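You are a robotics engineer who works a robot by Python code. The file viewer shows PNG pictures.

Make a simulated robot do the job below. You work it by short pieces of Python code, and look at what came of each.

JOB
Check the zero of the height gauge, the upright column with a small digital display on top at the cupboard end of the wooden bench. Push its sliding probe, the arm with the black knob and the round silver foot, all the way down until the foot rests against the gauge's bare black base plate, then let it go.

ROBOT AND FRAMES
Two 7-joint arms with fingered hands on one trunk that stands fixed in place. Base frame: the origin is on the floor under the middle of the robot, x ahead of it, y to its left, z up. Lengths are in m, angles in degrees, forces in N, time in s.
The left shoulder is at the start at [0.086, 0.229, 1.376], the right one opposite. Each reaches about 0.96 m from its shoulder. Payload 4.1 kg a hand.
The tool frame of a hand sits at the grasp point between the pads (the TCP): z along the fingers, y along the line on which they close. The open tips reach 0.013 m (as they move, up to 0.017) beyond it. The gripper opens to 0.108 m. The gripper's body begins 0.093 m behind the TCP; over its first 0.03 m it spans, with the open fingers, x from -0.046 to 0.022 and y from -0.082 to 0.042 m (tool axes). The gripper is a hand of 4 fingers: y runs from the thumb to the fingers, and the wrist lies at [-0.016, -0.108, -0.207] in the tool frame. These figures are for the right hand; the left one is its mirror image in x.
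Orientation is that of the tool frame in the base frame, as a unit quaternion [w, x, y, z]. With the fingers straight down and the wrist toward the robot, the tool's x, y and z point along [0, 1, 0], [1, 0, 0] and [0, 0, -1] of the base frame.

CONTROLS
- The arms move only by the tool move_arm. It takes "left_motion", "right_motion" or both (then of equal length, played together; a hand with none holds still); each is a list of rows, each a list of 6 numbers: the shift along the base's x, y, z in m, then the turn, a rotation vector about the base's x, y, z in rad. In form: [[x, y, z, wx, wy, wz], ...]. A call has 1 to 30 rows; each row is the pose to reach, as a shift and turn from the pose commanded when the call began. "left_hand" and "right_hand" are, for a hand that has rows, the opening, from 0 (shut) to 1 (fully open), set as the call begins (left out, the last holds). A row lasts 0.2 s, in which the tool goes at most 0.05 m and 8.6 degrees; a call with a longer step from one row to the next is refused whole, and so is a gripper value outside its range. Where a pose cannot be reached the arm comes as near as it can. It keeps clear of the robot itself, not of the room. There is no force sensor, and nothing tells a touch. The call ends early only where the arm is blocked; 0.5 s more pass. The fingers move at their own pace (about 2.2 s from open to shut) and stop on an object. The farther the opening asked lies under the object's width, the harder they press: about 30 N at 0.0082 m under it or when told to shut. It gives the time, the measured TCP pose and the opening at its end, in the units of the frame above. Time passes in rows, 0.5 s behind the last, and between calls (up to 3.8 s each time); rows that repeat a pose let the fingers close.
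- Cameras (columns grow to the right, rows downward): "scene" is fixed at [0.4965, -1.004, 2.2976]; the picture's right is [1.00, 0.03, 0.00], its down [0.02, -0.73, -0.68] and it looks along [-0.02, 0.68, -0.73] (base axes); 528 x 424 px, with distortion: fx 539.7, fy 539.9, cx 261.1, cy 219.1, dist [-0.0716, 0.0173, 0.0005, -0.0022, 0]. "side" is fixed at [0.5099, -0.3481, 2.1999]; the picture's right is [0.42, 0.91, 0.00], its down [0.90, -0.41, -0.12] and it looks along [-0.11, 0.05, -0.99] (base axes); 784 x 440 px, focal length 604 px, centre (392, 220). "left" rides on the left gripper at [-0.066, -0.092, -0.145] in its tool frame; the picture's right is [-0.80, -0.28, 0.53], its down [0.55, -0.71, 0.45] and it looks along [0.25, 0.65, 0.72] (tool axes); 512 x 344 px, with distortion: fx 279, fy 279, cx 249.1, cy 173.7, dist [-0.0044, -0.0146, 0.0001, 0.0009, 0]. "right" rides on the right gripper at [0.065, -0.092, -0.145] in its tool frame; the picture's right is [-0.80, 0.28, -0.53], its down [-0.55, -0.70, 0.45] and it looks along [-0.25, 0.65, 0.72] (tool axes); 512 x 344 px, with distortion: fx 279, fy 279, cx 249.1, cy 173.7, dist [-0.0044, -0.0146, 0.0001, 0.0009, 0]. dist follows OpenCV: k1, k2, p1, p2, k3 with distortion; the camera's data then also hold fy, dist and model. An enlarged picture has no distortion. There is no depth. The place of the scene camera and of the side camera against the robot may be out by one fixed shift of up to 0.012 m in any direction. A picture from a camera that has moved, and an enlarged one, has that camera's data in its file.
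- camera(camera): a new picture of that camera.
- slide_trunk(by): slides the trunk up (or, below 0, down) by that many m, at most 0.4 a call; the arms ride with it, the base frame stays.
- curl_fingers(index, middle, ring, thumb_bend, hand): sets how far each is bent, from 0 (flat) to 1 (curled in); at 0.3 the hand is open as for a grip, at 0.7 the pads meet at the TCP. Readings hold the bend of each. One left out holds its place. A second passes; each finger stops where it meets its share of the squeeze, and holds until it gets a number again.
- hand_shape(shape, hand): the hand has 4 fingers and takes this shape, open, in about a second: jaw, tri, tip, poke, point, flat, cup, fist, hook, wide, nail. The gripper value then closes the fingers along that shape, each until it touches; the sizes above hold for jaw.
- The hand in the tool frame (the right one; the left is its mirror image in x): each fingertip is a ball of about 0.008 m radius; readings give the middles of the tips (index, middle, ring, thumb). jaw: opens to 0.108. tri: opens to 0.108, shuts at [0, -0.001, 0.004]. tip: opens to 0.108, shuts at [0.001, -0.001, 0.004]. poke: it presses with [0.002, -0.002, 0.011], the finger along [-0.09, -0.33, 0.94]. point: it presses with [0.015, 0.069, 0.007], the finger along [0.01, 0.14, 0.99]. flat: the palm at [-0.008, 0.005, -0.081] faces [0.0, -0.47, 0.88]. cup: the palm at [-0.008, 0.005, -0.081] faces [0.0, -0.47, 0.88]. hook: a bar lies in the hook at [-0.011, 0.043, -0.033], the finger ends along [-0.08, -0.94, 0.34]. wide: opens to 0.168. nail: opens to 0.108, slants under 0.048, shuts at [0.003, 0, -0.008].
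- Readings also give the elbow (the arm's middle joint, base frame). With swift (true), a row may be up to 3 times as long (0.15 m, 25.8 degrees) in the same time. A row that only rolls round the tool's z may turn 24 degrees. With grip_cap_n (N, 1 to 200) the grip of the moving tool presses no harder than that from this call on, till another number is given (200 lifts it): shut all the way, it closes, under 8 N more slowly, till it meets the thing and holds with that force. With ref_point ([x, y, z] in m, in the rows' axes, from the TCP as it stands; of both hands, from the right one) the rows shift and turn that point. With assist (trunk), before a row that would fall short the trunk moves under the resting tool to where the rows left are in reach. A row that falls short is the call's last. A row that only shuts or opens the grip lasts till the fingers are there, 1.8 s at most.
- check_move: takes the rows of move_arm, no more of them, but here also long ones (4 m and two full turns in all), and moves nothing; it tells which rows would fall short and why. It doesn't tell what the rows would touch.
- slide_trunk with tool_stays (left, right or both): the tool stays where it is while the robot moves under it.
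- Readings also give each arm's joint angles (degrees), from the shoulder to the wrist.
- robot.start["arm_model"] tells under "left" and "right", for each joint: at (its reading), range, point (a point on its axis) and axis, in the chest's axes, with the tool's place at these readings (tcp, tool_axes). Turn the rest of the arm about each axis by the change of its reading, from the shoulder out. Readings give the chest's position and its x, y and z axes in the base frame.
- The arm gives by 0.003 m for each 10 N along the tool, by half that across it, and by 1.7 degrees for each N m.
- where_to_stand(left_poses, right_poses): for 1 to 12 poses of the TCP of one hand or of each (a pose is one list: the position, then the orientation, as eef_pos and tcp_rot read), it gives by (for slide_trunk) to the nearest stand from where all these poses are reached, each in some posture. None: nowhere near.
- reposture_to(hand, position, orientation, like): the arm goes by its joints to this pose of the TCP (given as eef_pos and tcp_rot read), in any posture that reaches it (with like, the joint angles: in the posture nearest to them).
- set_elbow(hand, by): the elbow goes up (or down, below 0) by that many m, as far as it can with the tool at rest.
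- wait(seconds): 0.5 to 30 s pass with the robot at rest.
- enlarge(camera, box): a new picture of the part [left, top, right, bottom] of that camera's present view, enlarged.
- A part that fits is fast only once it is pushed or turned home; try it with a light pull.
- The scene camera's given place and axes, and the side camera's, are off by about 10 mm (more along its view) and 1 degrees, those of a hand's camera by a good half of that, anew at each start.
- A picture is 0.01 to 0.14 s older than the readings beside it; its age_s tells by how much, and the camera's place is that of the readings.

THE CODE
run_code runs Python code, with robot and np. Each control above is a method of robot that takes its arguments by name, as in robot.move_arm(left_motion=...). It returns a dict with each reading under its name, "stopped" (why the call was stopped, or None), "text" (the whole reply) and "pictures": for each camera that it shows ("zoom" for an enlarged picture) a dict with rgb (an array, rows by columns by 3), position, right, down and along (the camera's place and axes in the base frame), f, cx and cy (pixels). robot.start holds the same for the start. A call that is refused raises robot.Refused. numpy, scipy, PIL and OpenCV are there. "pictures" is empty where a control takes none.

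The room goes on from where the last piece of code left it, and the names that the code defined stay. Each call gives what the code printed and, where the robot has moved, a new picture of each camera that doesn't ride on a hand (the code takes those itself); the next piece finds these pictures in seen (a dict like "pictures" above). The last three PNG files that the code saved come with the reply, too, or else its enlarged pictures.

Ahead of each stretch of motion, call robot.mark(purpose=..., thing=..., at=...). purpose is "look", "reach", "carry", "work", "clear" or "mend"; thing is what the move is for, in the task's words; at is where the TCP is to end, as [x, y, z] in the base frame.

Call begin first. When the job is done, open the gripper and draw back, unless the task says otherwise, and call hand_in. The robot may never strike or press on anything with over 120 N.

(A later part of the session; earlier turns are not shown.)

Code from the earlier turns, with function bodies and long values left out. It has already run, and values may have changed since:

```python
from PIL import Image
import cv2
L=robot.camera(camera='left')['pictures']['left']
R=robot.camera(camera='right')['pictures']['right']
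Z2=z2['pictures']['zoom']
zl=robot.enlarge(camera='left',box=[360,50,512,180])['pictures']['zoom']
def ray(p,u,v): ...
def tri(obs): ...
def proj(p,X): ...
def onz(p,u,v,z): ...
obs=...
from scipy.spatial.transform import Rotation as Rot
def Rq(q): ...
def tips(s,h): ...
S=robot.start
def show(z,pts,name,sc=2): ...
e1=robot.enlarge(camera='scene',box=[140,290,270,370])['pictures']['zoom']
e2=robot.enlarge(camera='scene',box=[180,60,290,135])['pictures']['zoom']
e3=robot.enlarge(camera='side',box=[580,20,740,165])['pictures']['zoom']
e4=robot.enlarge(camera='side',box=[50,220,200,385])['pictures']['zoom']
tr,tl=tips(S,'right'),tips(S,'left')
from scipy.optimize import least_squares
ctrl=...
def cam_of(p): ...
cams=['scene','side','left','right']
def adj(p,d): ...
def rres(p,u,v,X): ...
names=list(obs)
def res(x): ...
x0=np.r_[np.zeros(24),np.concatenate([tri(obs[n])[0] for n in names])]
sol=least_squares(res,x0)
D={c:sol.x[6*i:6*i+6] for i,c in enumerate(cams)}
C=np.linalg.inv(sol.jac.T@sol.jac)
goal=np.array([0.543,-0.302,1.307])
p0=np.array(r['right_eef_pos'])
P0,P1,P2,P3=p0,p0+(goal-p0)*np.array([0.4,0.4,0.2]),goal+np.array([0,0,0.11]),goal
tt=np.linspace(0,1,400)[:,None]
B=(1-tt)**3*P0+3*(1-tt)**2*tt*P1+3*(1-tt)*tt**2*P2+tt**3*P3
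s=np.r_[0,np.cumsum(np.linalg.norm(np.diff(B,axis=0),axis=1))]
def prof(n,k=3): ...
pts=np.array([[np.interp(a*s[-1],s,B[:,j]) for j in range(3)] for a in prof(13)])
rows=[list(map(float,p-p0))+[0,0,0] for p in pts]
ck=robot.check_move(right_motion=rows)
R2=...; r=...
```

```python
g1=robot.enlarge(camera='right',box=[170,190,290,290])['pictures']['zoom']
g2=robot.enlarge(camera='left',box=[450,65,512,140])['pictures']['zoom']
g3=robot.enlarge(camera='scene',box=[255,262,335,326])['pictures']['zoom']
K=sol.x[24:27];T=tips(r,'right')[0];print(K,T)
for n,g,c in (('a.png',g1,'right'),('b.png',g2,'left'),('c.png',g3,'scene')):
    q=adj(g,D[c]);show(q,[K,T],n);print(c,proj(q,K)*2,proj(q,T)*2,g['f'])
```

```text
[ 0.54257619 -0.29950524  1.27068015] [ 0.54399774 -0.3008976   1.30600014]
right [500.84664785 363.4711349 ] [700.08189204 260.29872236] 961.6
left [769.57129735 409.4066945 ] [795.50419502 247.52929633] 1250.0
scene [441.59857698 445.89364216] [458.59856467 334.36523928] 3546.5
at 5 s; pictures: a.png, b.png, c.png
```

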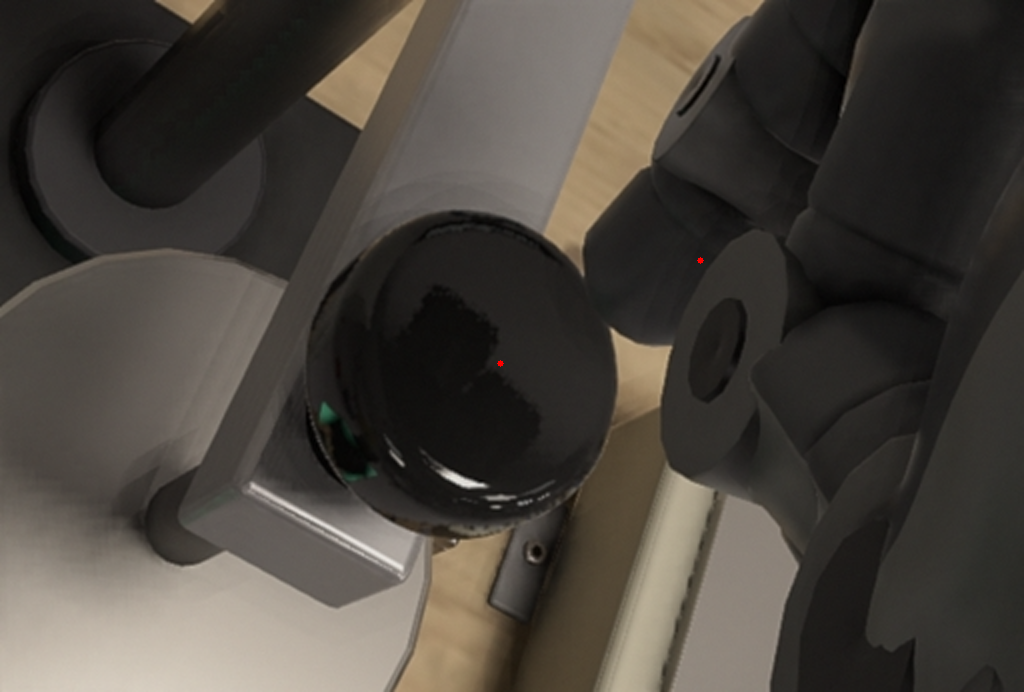

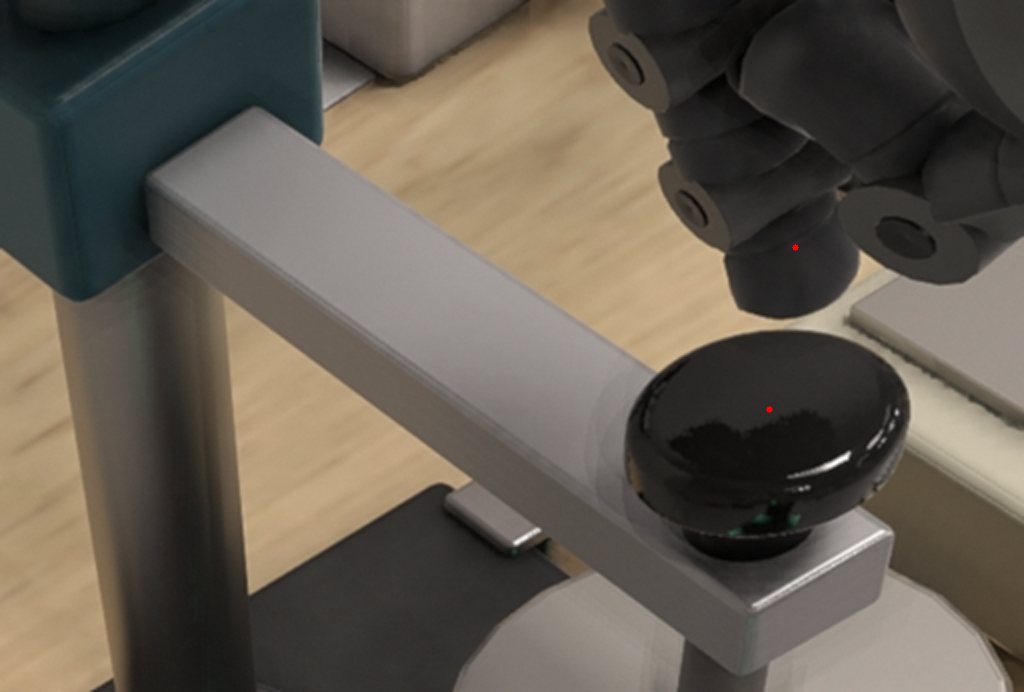

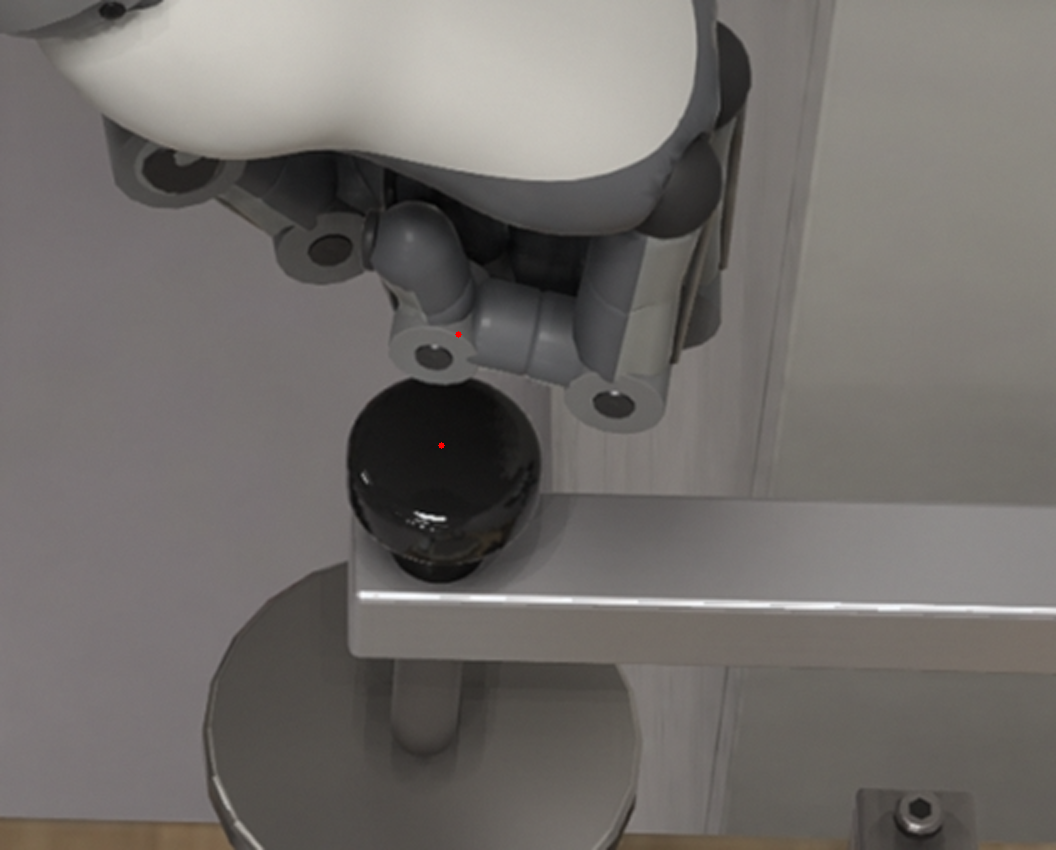

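```python
robot.mark(purpose='work',thing="sliding probe of the height gauge, pushed down to the base plate",at=[0.543,-0.301,1.06])
steps=[0.010,0.010,0.009,0.010,0.014,0.018,0.021,0.022,0.022,0.022,0.022,0.020,0.016,0.012,0.008,0.004]
dz=np.cumsum(steps);print(dz[-1])
rows=[[0,float(min(1,(i+1)/2)*0.001),-float(d),0,0,0] for i,d in enumerate(dz)]
ck=robot.check_move(right_motion=rows);print(ck['text'])
def look():
    Rr=robot.camera(camera='right')['pictures']['right']
    Ll=robot.enlarge(camera='left',box=[340,0,512,230])['pictures']['zoom']
    Image.fromarray(np.vstack([Ll['rgb'],Rr['rgb']])).resize((1024,1380),Image.LANCZOS).save('c.png')
if 'every row is in reach' in ck['text']:
    r=robot.move_arm(right_motion=rows);print(r['text'])
    look()
```

```text
0.24
every row is in reach
right fingertips at the last pose, as now bent (base frame): [[0.543, -0.298, 1.065], [0.538, -0.31, 1.119], [0.534, -0.327, 1.127], [0.539, -0.294, 1.112]]
time: 9.1
left_eef_pos: [0.4139, -0.0032, 1.5476]
left_tcp_rot: [-0.001, 0.707, 0.707, 0.0]
left_finger_gap: 0.1076
left_shape: jaw
left_bend: [0.3, 0.3, 0.3, 0.3]
left_fingertips: [[-0.0089, 0.0613, 0.004], [0.0101, 0.0606, 0.0043], [0.0275, 0.0623, 0.0007], [0.0071, -0.0611, 0.0021]]
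left_joint angles: [131.6, 51.1, -57.8, 116.8, 109.9, -104.8, 99.4]
left_elbow: [0.3245, 0.344, 1.6562]
right_eef_pos: [0.5414, -0.2998, 1.069]
right_tcp_rot: [-0.001, 0.708, 0.707, 0.0]
right_finger_gap: 0.0002
right_shape: poke
right_bend: [0.71, 0.93, 0.95, 1.0]
right_fingertips: [[0.0033, -0.0011, 0.0031], [-0.0105, -0.0044, -0.0505], [-0.0271, -0.0082, -0.0595], [0.0066, -0.0042, -0.0439]]
right_joint angles: [30.7, 72.6, -44.4, 137.3, 36.0, -75.9, 70.8]
right_elbow: [0.2213, -0.5841, 1.2512]
right joints allow a turn about the tool's z of: [90.0, -240.0]
trunk travel left (down, up): [-0.848, 0.092]
chest position: [0.003, -0.0009, 1.3415]
chest axes: [[1.0, 0.0, -0.0026], [0.0, 1.0, 0.0011], [0.0026, -0.0011, 1.0]]
at 9 s; pictures: scene, side, c.png
```

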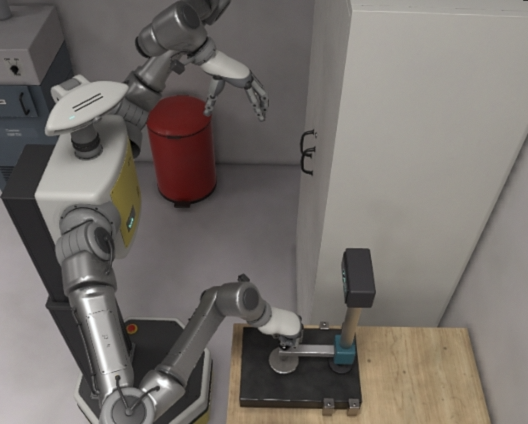

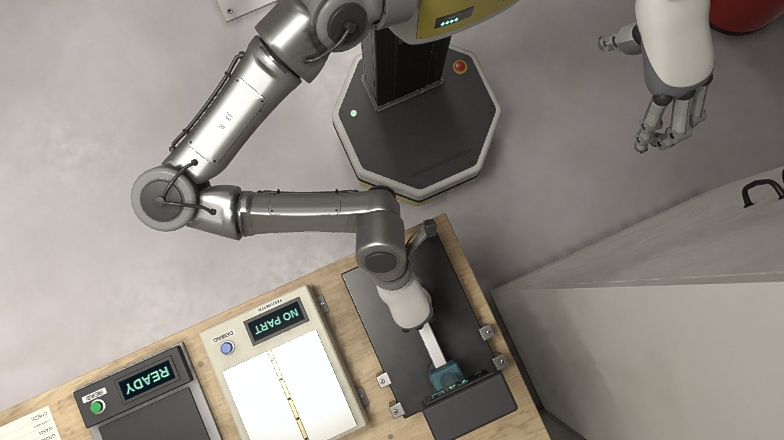

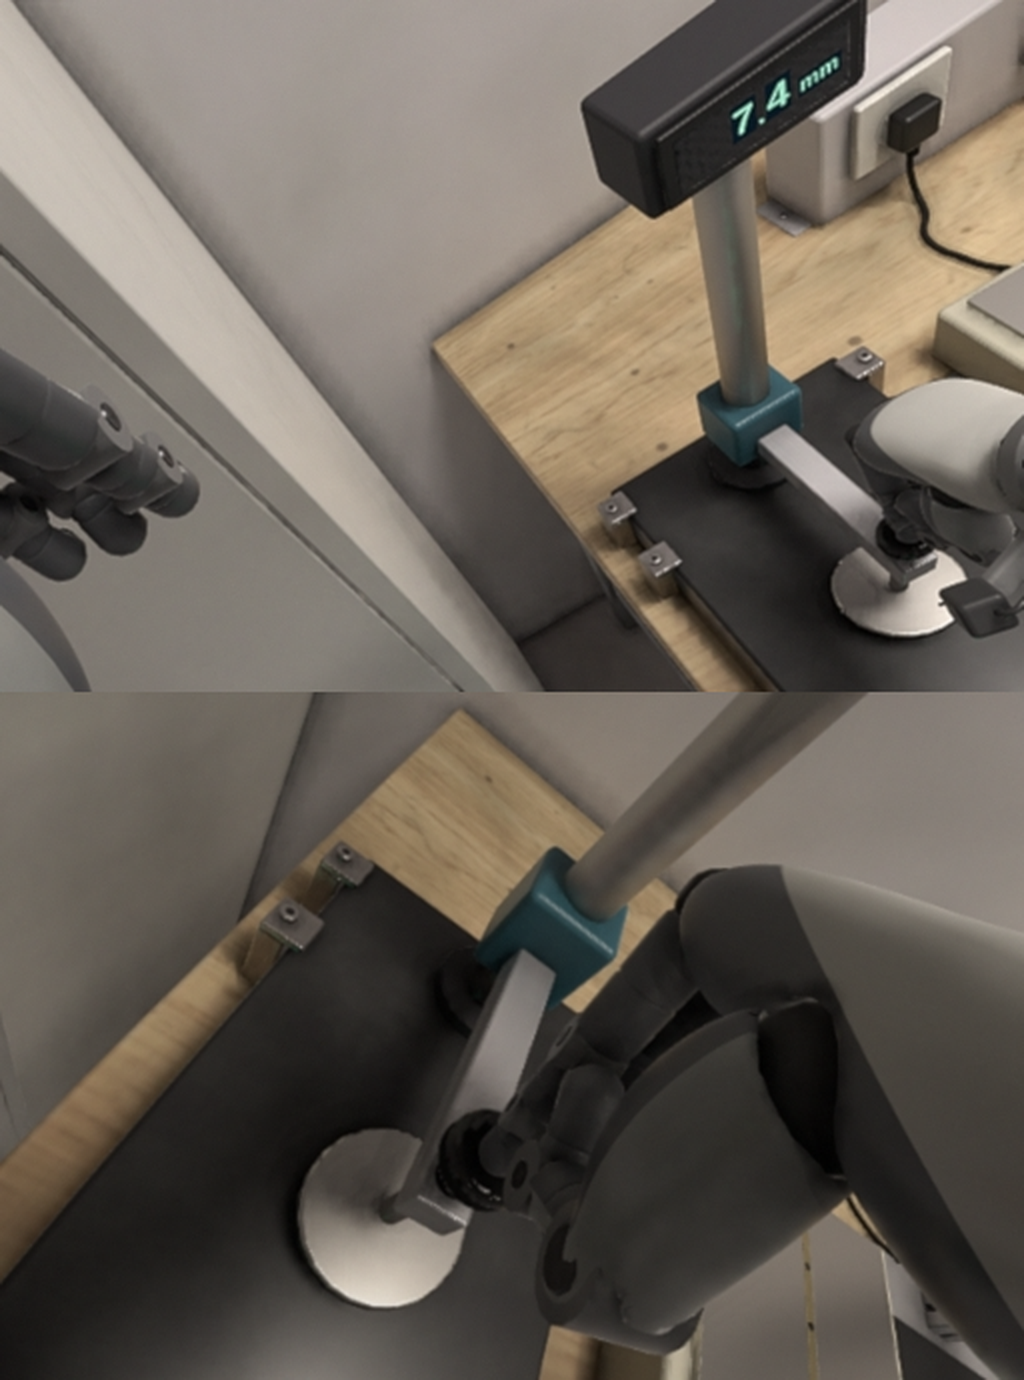

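```python
r=robot.move_arm(right_motion=[[0,0,-d,0,0,0] for d in (0.004,0.0075,0.010)]);print(r['text'])
look()
```

```text
time: 9.9
left_eef_pos: [0.4138, -0.0031, 1.5476]
left_tcp_rot: [-0.001, 0.707, 0.707, 0.0]
left_finger_gap: 0.1076
left_shape: jaw
left_bend: [0.3, 0.3, 0.3, 0.3]
left_fingertips: [[-0.0089, 0.0613, 0.004], [0.0101, 0.0606, 0.0043], [0.0275, 0.0623, 0.0007], [0.0071, -0.0611, 0.0021]]
left_joint angles: [131.6, 51.1, -57.8, 116.8, 109.8, -104.8, 99.4]
left_elbow: [0.3224, 0.3421, 1.6553]
right_eef_pos: [0.5416, -0.2995, 1.0592]
right_tcp_rot: [-0.001, 0.707, 0.707, 0.001]
right_finger_gap: 0.0002
right_shape: poke
right_bend: [0.71, 0.93, 0.95, 1.0]
right_fingertips: [[0.0018, 0.0001, 0.0036], [-0.0105, -0.0044, -0.0505], [-0.0271, -0.0082, -0.0595], [0.0056, -0.0027, -0.0434]]
right_joint angles: [29.7, 72.1, -44.8, 136.7, 34.7, -75.2, 70.6]
right_elbow: [0.2153, -0.5817, 1.2456]
right joints allow a turn about the tool's z of: [90.0, -240.0]
trunk travel left (down, up): [-0.848, 0.092]
chest position: [0.0027, -0.0006, 1.3415]
chest axes: [[1.0, 0.0, -0.0024], [0.0, 1.0, 0.0009], [0.0024, -0.0009, 1.0]]
at 10 s; pictures: scene, side, c.png
```

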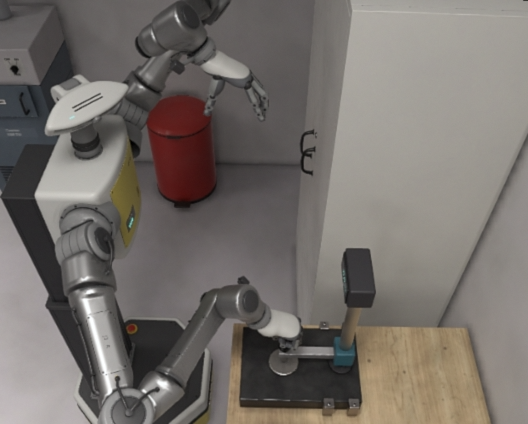

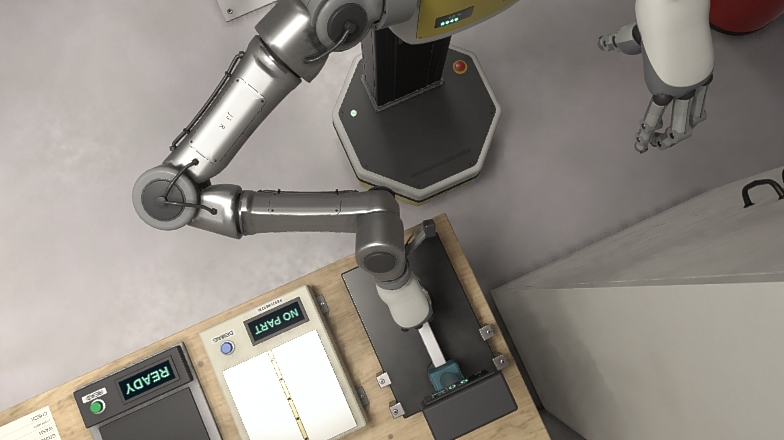

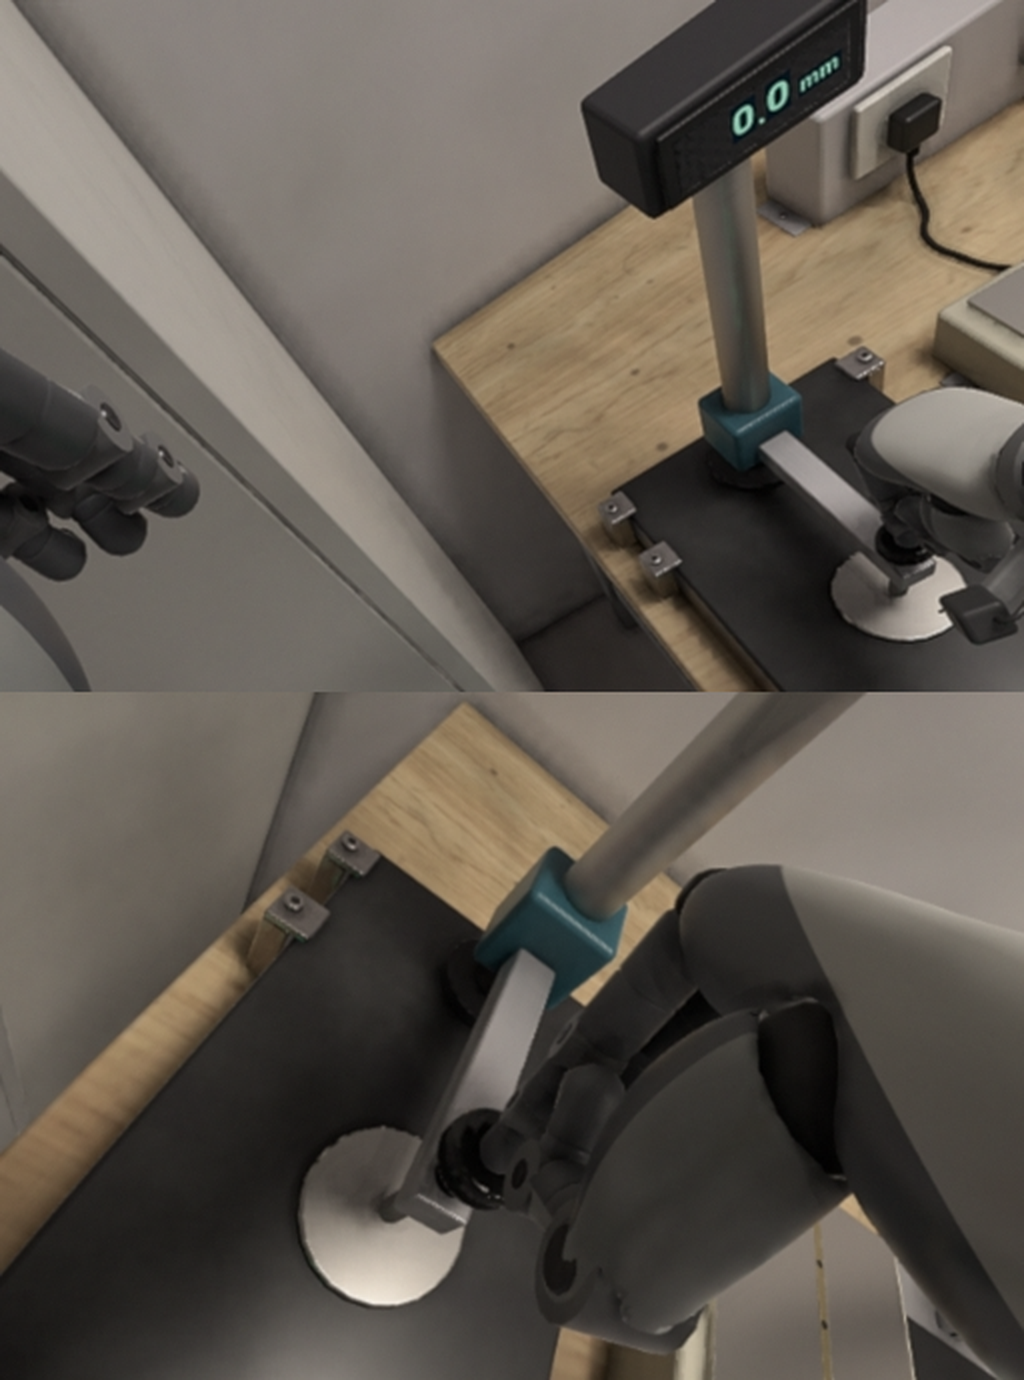

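```python
p0=np.array(r['right_eef_pos'])
rows=[[0,0,0.012,0,0,0],[0,0,0.04,0,0,0],[-0.005,-0.008,0.078,0,0,0],[-0.015,-0.026,0.114,0,0,0],[-0.027,-0.05,0.142,0,0,0],[-0.036,-0.07,0.156,0,0,0],[-0.04,-0.08,0.16,0,0,0]]
robot.mark(purpose='clear',thing="sliding probe of the height gauge",at=(p0+rows[-1][:3]).round(3).tolist())
ck=robot.check_move(right_motion=rows);print(ck['text'])
if 'every row is in reach' in ck['text']:
    r=robot.move_arm(right_motion=rows)
    r=robot.hand_shape(shape='jaw',hand='right');print(r['text'])
    look()
    g=robot.enlarge(camera='scene',box=[230,300,380,420])['pictures']['zoom'];Image.fromarray(g['rgb']).save('a.png')
```

```text
every row is in reach
right fingertips at the last pose, as now bent (base frame): [[0.502, -0.378, 1.215], [0.498, -0.39, 1.269], [0.494, -0.407, 1.277], [0.499, -0.374, 1.262]]
time: 12.7
left_eef_pos: [0.4135, -0.0032, 1.5485]
left_tcp_rot: [-0.001, 0.707, 0.707, 0.0]
left_finger_gap: 0.1076
left_shape: jaw
left_bend: [0.3, 0.3, 0.3, 0.3]
left_fingertips: [[-0.0089, 0.0613, 0.004], [0.0101, 0.0606, 0.0043], [0.0275, 0.0623, 0.0007], [0.0071, -0.0611, 0.0021]]
left_joint angles: [131.5, 51.1, -57.8, 116.8, 109.9, -104.8, 99.3]
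left_elbow: [0.3239, 0.3427, 1.6539]
right_eef_pos: [0.501, -0.3817, 1.2169]
right_tcp_rot: [-0.001, 0.707, 0.707, 0.0]
right_finger_gap: 0.1014
right_shape: jaw
right_bend: [0.32, 0.36, 0.34, 0.31]
right_fingertips: [[0.0062, 0.0579, 0.0045], [-0.0099, 0.0533, 0.005], [-0.0282, 0.0571, 0.0002], [-0.007, -0.0589, 0.0031]]
right_joint angles: [26.5, 104.0, -23.2, 141.8, 67.8, -60.6, 64.3]
right_elbow: [0.1234, -0.6091, 1.4384]
trunk travel left (down, up): [-0.848, 0.092]
chest position: [0.0036, -0.0017, 1.3414]
chest axes: [[1.0, 0.0, -0.0028], [0.0, 1.0, 0.0017], [0.0028, -0.0017, 1.0]]
at 13 s; pictures: scene, side, c.png, a.png
```

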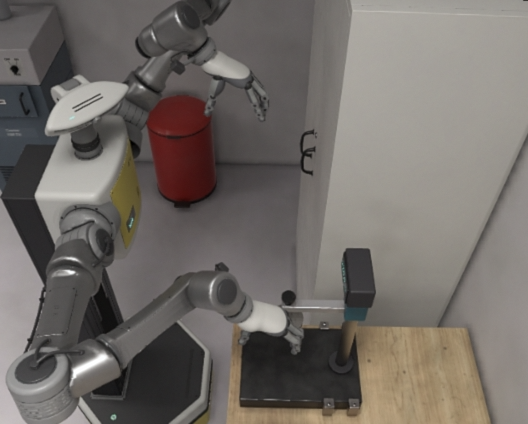

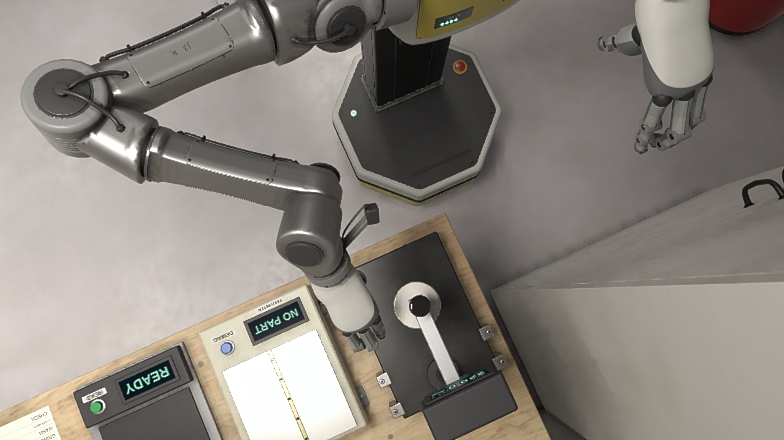

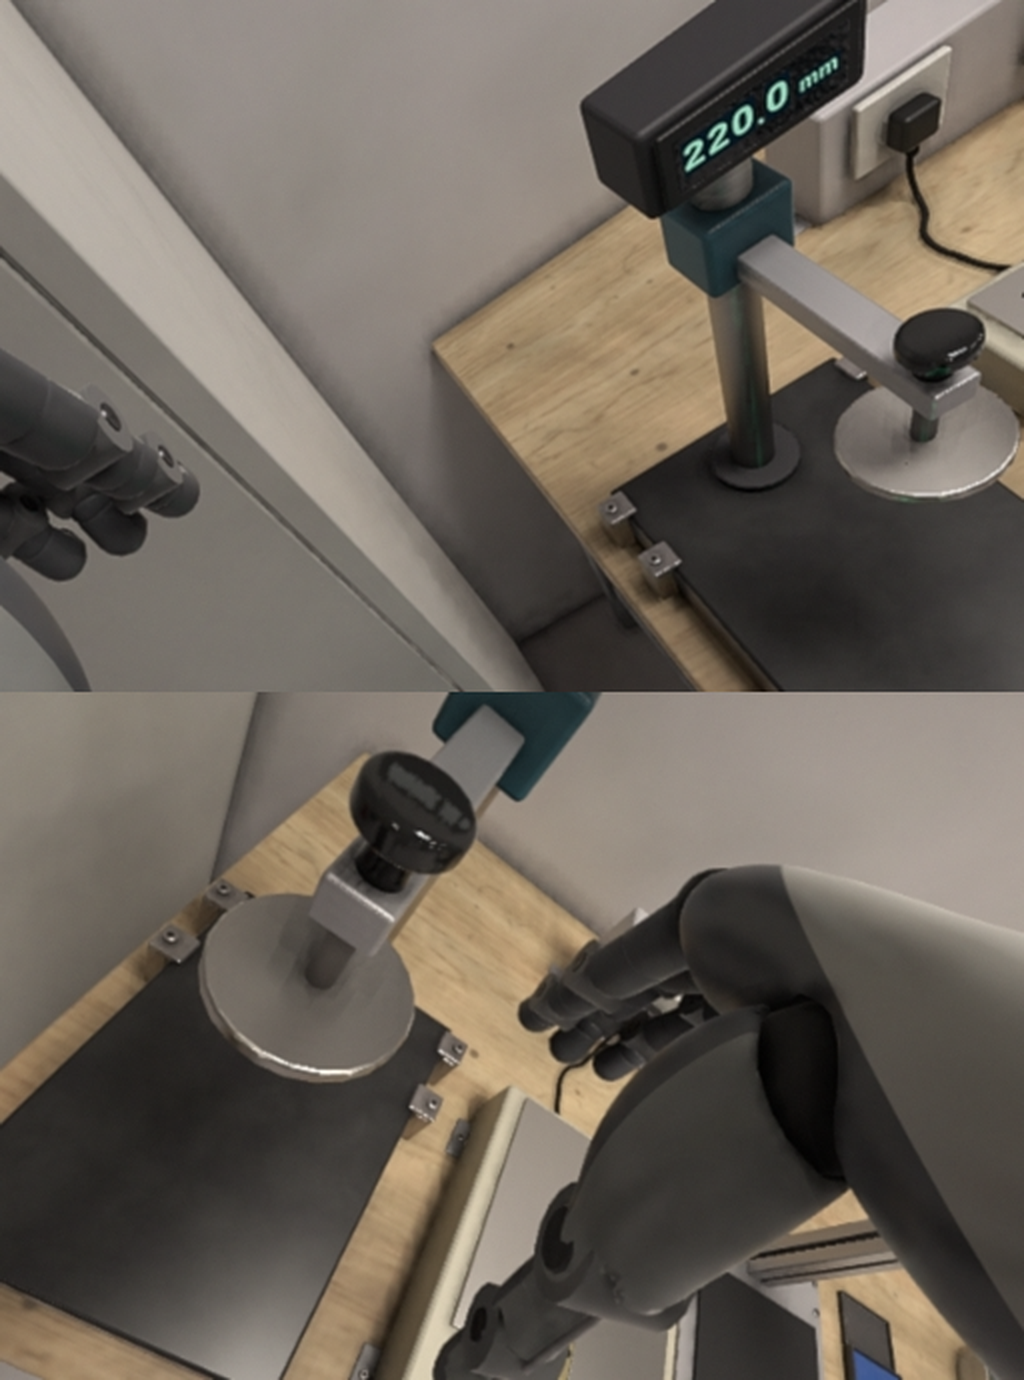

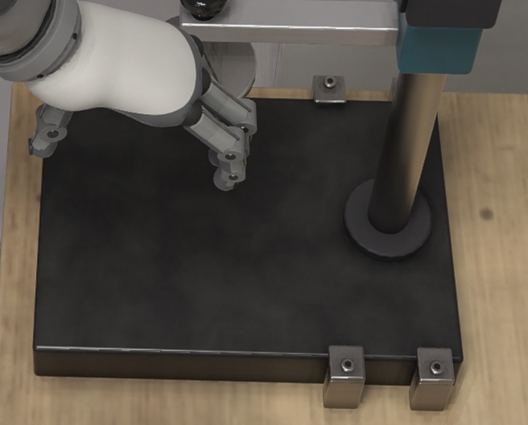

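```python
import os
print(sorted(os.listdir('.')))
# clamp screw seen by the right hand camera at 7.4 mm and at 0.0 mm: how far did the hand really sink?
cl=tri([(adj(zl,D['left']),289/2,631/2),(adj(Z2,D['side']),518,283)]);print('clamp',cl)
def camat(tcp):
    q=dict(R2);q['position']=R2['position']+np.array(tcp)-np.array([0.5431,-0.3019,1.3086]);return adj(q,D['right'])
for z in (1.069,1.0616,1.0592):
    print(z,(proj(camat([0.5415,-0.2997,z]),cl[0])*2+[0,692]).round(1))
print('plate z under foot: knob-foot',sol.x[24:30].round(4))
```

```text
['.link', '.mark', '.new', '.shown', 'a.png', 'b.png', 'c.png', 'now.json', 'pics', 'printed.txt']
clamp (array([ 0.7222, -0.1807,  0.967 ]), [0.0, 0.0])
1.069 [348.9 848.1]
1.0616 [353.1 839.5]
1.0592 [354.5 836.7]
plate z under foot: knob-foot [ 0.5426 -0.2995  1.2707  0.5423 -0.2994  1.1772]
at 13 s; pictures: none, as the robot has not moved
```

```python
print(sorted(os.listdir('pics')))
```

```text
['000_left.json', '000_left.png', '000_right.json', '000_right.png', '000_scene.json', '000_scene.png', '000_side.json', '000_side.png', '001_scene.json', '001_scene.png', '001_side.json', '001_side.png', '002_zoom.json', '002_zoom.png', '003_zoom.json', '003_zoom.png', '004_zoom.json', '004_zoom.png', '005_zoom.json', '005_zoom.png', '006_left.json', '006_left.png', '007_right.json', '007_right.png', '008_zoom.json', '008_zoom.png', '009_zoom.json', '009_zoom.png', '010_zoom.json', '010_zoom.png', '011_zoom.json', '011_zoom.png', '012_zoom.json', '012_zoom.png', '013_zoom.json', '013_zoom.png', '015_scene.json', '015_scene.png', '015_side.json', '015_side.png', '019_right.json', '019_right.png', '020_left.json', '020_left.png', '021_scene.json', '021_scene.png', '021_side.json', '021_side.png', '022_zoom.json', '022_zoom.png',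 '023_zoom.json', '023_zoom.png', '024_zoom.json', '024_zoom.png', '027_right.json', '027_right.png', '028_zoom.json', '028_zoom.png', '029_scene.json', '029_scene.png', '029_side.json', '029_side.png', '031_right.json', '031_right.png', '032_zoom.json', '032_zoom.png', '033_scene.json', '033_scene.png', '033_side.json', '033_side.png', '037_right.json', '037_right.png', '038_zoom.json', '038_zoom.png', '039_zoom.json', '039_zoom.png', '040_scene.json', '040_scene.png', '040_side.json', '040_side.png']
at 13 s; pictures: none, as the robot has not moved
```

```python
A=np.array(Image.open('pics/027_right.png').convert('RGB'));Bb=np.array(Image.open('pics/031_right.png').convert('RGB'))
def shift(A,B,box):
    x0,y0,x1,y1=box;s=8;m=10
    a=cv2.resize(cv2.cvtColor(A,cv2.COLOR_RGB2GRAY)[y0:y1,x0:x1],None,fx=s,fy=s,interpolation=cv2.INTER_CUBIC)
    b=cv2.resize(cv2.cvtColor(B,cv2.COLOR_RGB2GRAY)[y0-m:y1+m,x0-m:x1+m],None,fx=s,fy=s,interpolation=cv2.INTER_CUBIC)
    mm=cv2.matchTemplate(b,a,cv2.TM_CCOEFF_NORMED);_,v,_,l=cv2.minMaxLoc(mm)
    return np.array(l)/s-m,round(v,3)
for n,bx in dict(clamp1=(160,70,190,95),clamp2=(130,102,165,130),armend=(195,245,235,275),slider=(255,78,310,130)).items(): print(n,shift(A,Bb,bx))
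for n,X in dict(clamp=cl[0],armend=[0.529,-0.3,1.025]).items():
    print(n,'px per 1 mm hand sink',(proj(camat([0.5415,-0.2997,1.060]),X)-proj(camat([0.5415,-0.2997,1.061]),X)).round(2))
Image.fromarray(np.hstack([A[190:330,125:285],Bb[190:330,125:285]])).resize((1280,560),Image.LANCZOS).save('a.png')
```

```text
clamp1 (array([ 2.875, -5.125]), 0.986)
clamp2 (array([ 2.5  , -5.375]), 0.985)
armend (array([-0.125, -0.75 ]), 0.996)
slider (array([-0.125, -0.125]), 0.994)
clamp px per 1 mm hand sink [ 0.29 -0.59]
armend px per 1 mm hand sink [ 0.68 -0.31]
at 13 s; pictures: a.png
```

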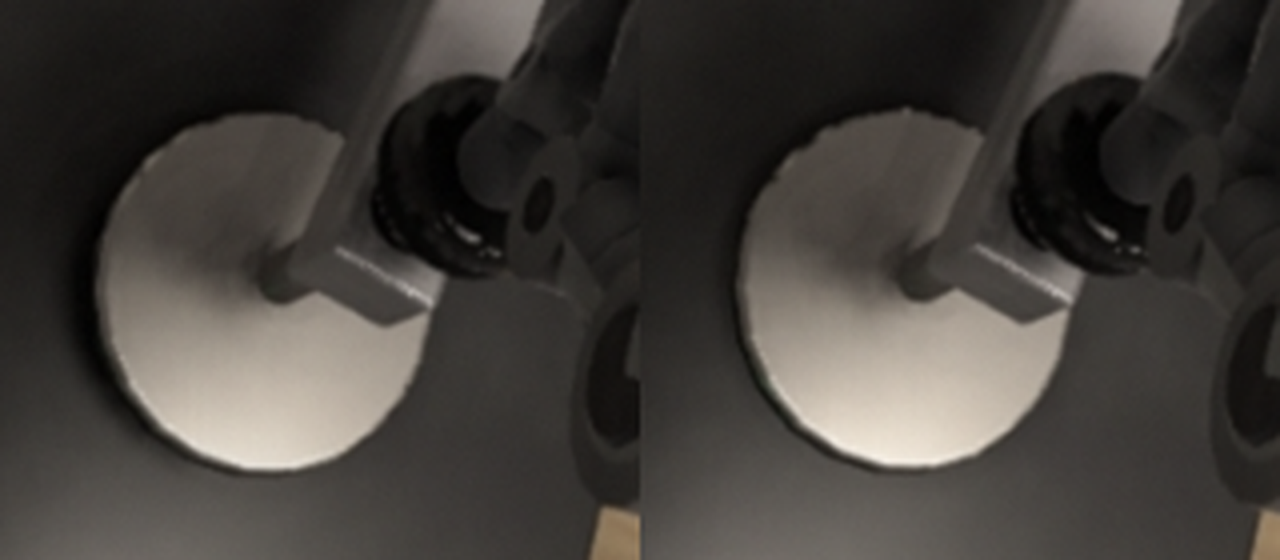

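```python
p0=np.array(r['right_eef_pos']);d=np.array([-0.04,-0.10,0.09])
rows=[list(map(float,a*d))+[0,0,0] for a in (0.12,0.38,0.68,0.9,1.0)]
robot.mark(purpose='clear',thing="sliding probe of the height gauge",at=(p0+d).round(3).tolist())
ck=robot.check_move(right_motion=rows);print(ck['text'])
if 'every row is in reach' in ck['text']:
    r=robot.move_arm(right_motion=rows,right_hand=1.0);print(r['right_eef_pos'],r['stopped'])
    look()
```

```text
every row is in reach
right fingertips at the last pose, as now bent (base frame): [[0.522, -0.472, 1.304], [0.521, -0.49, 1.303], [0.521, -0.508, 1.307], [0.402, -0.487, 1.306]]
[0.4625, -0.4801, 1.3088] None
at 14 s; pictures: scene, side, c.png
```

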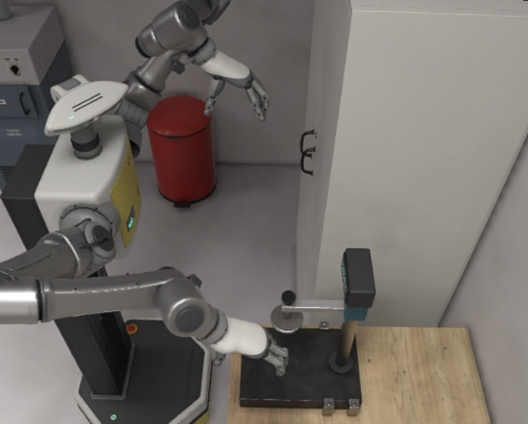

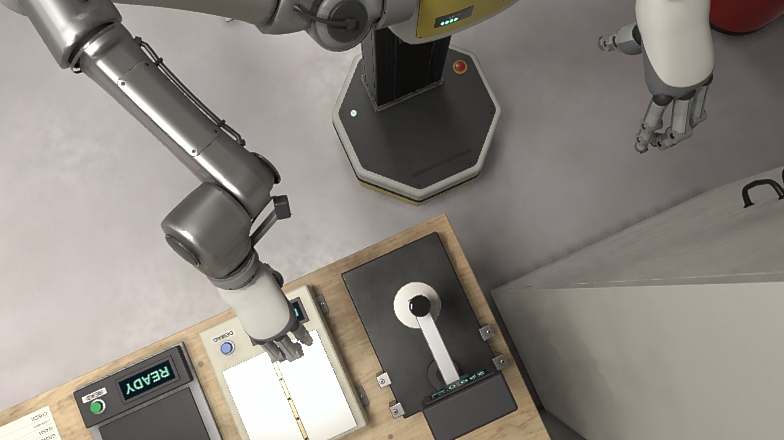

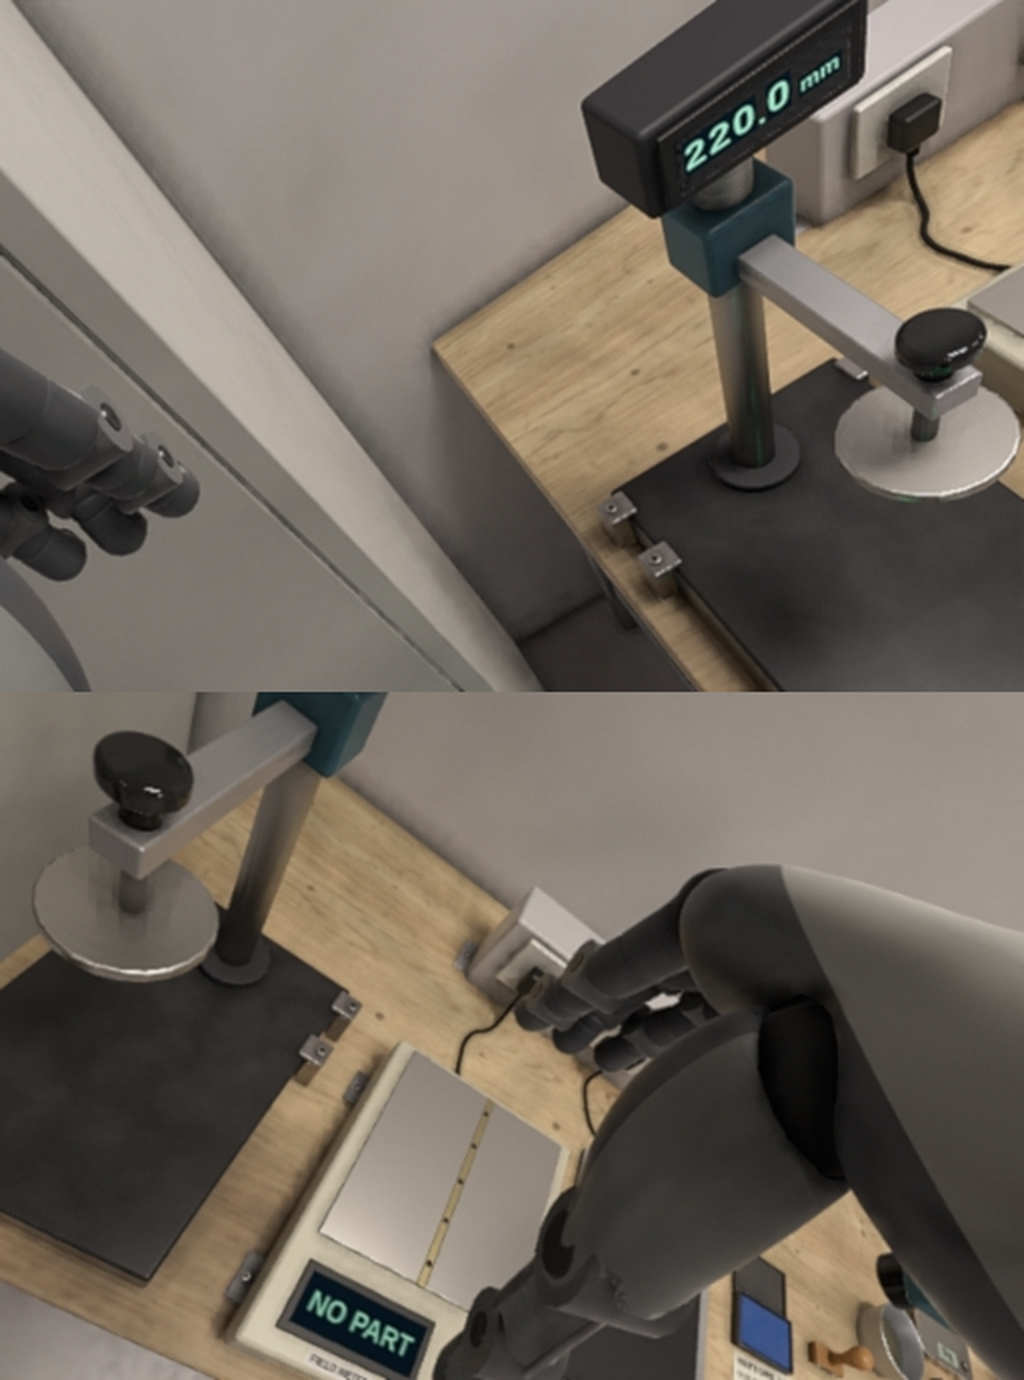

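Request:
hand_in()

```text
Handed in.
```

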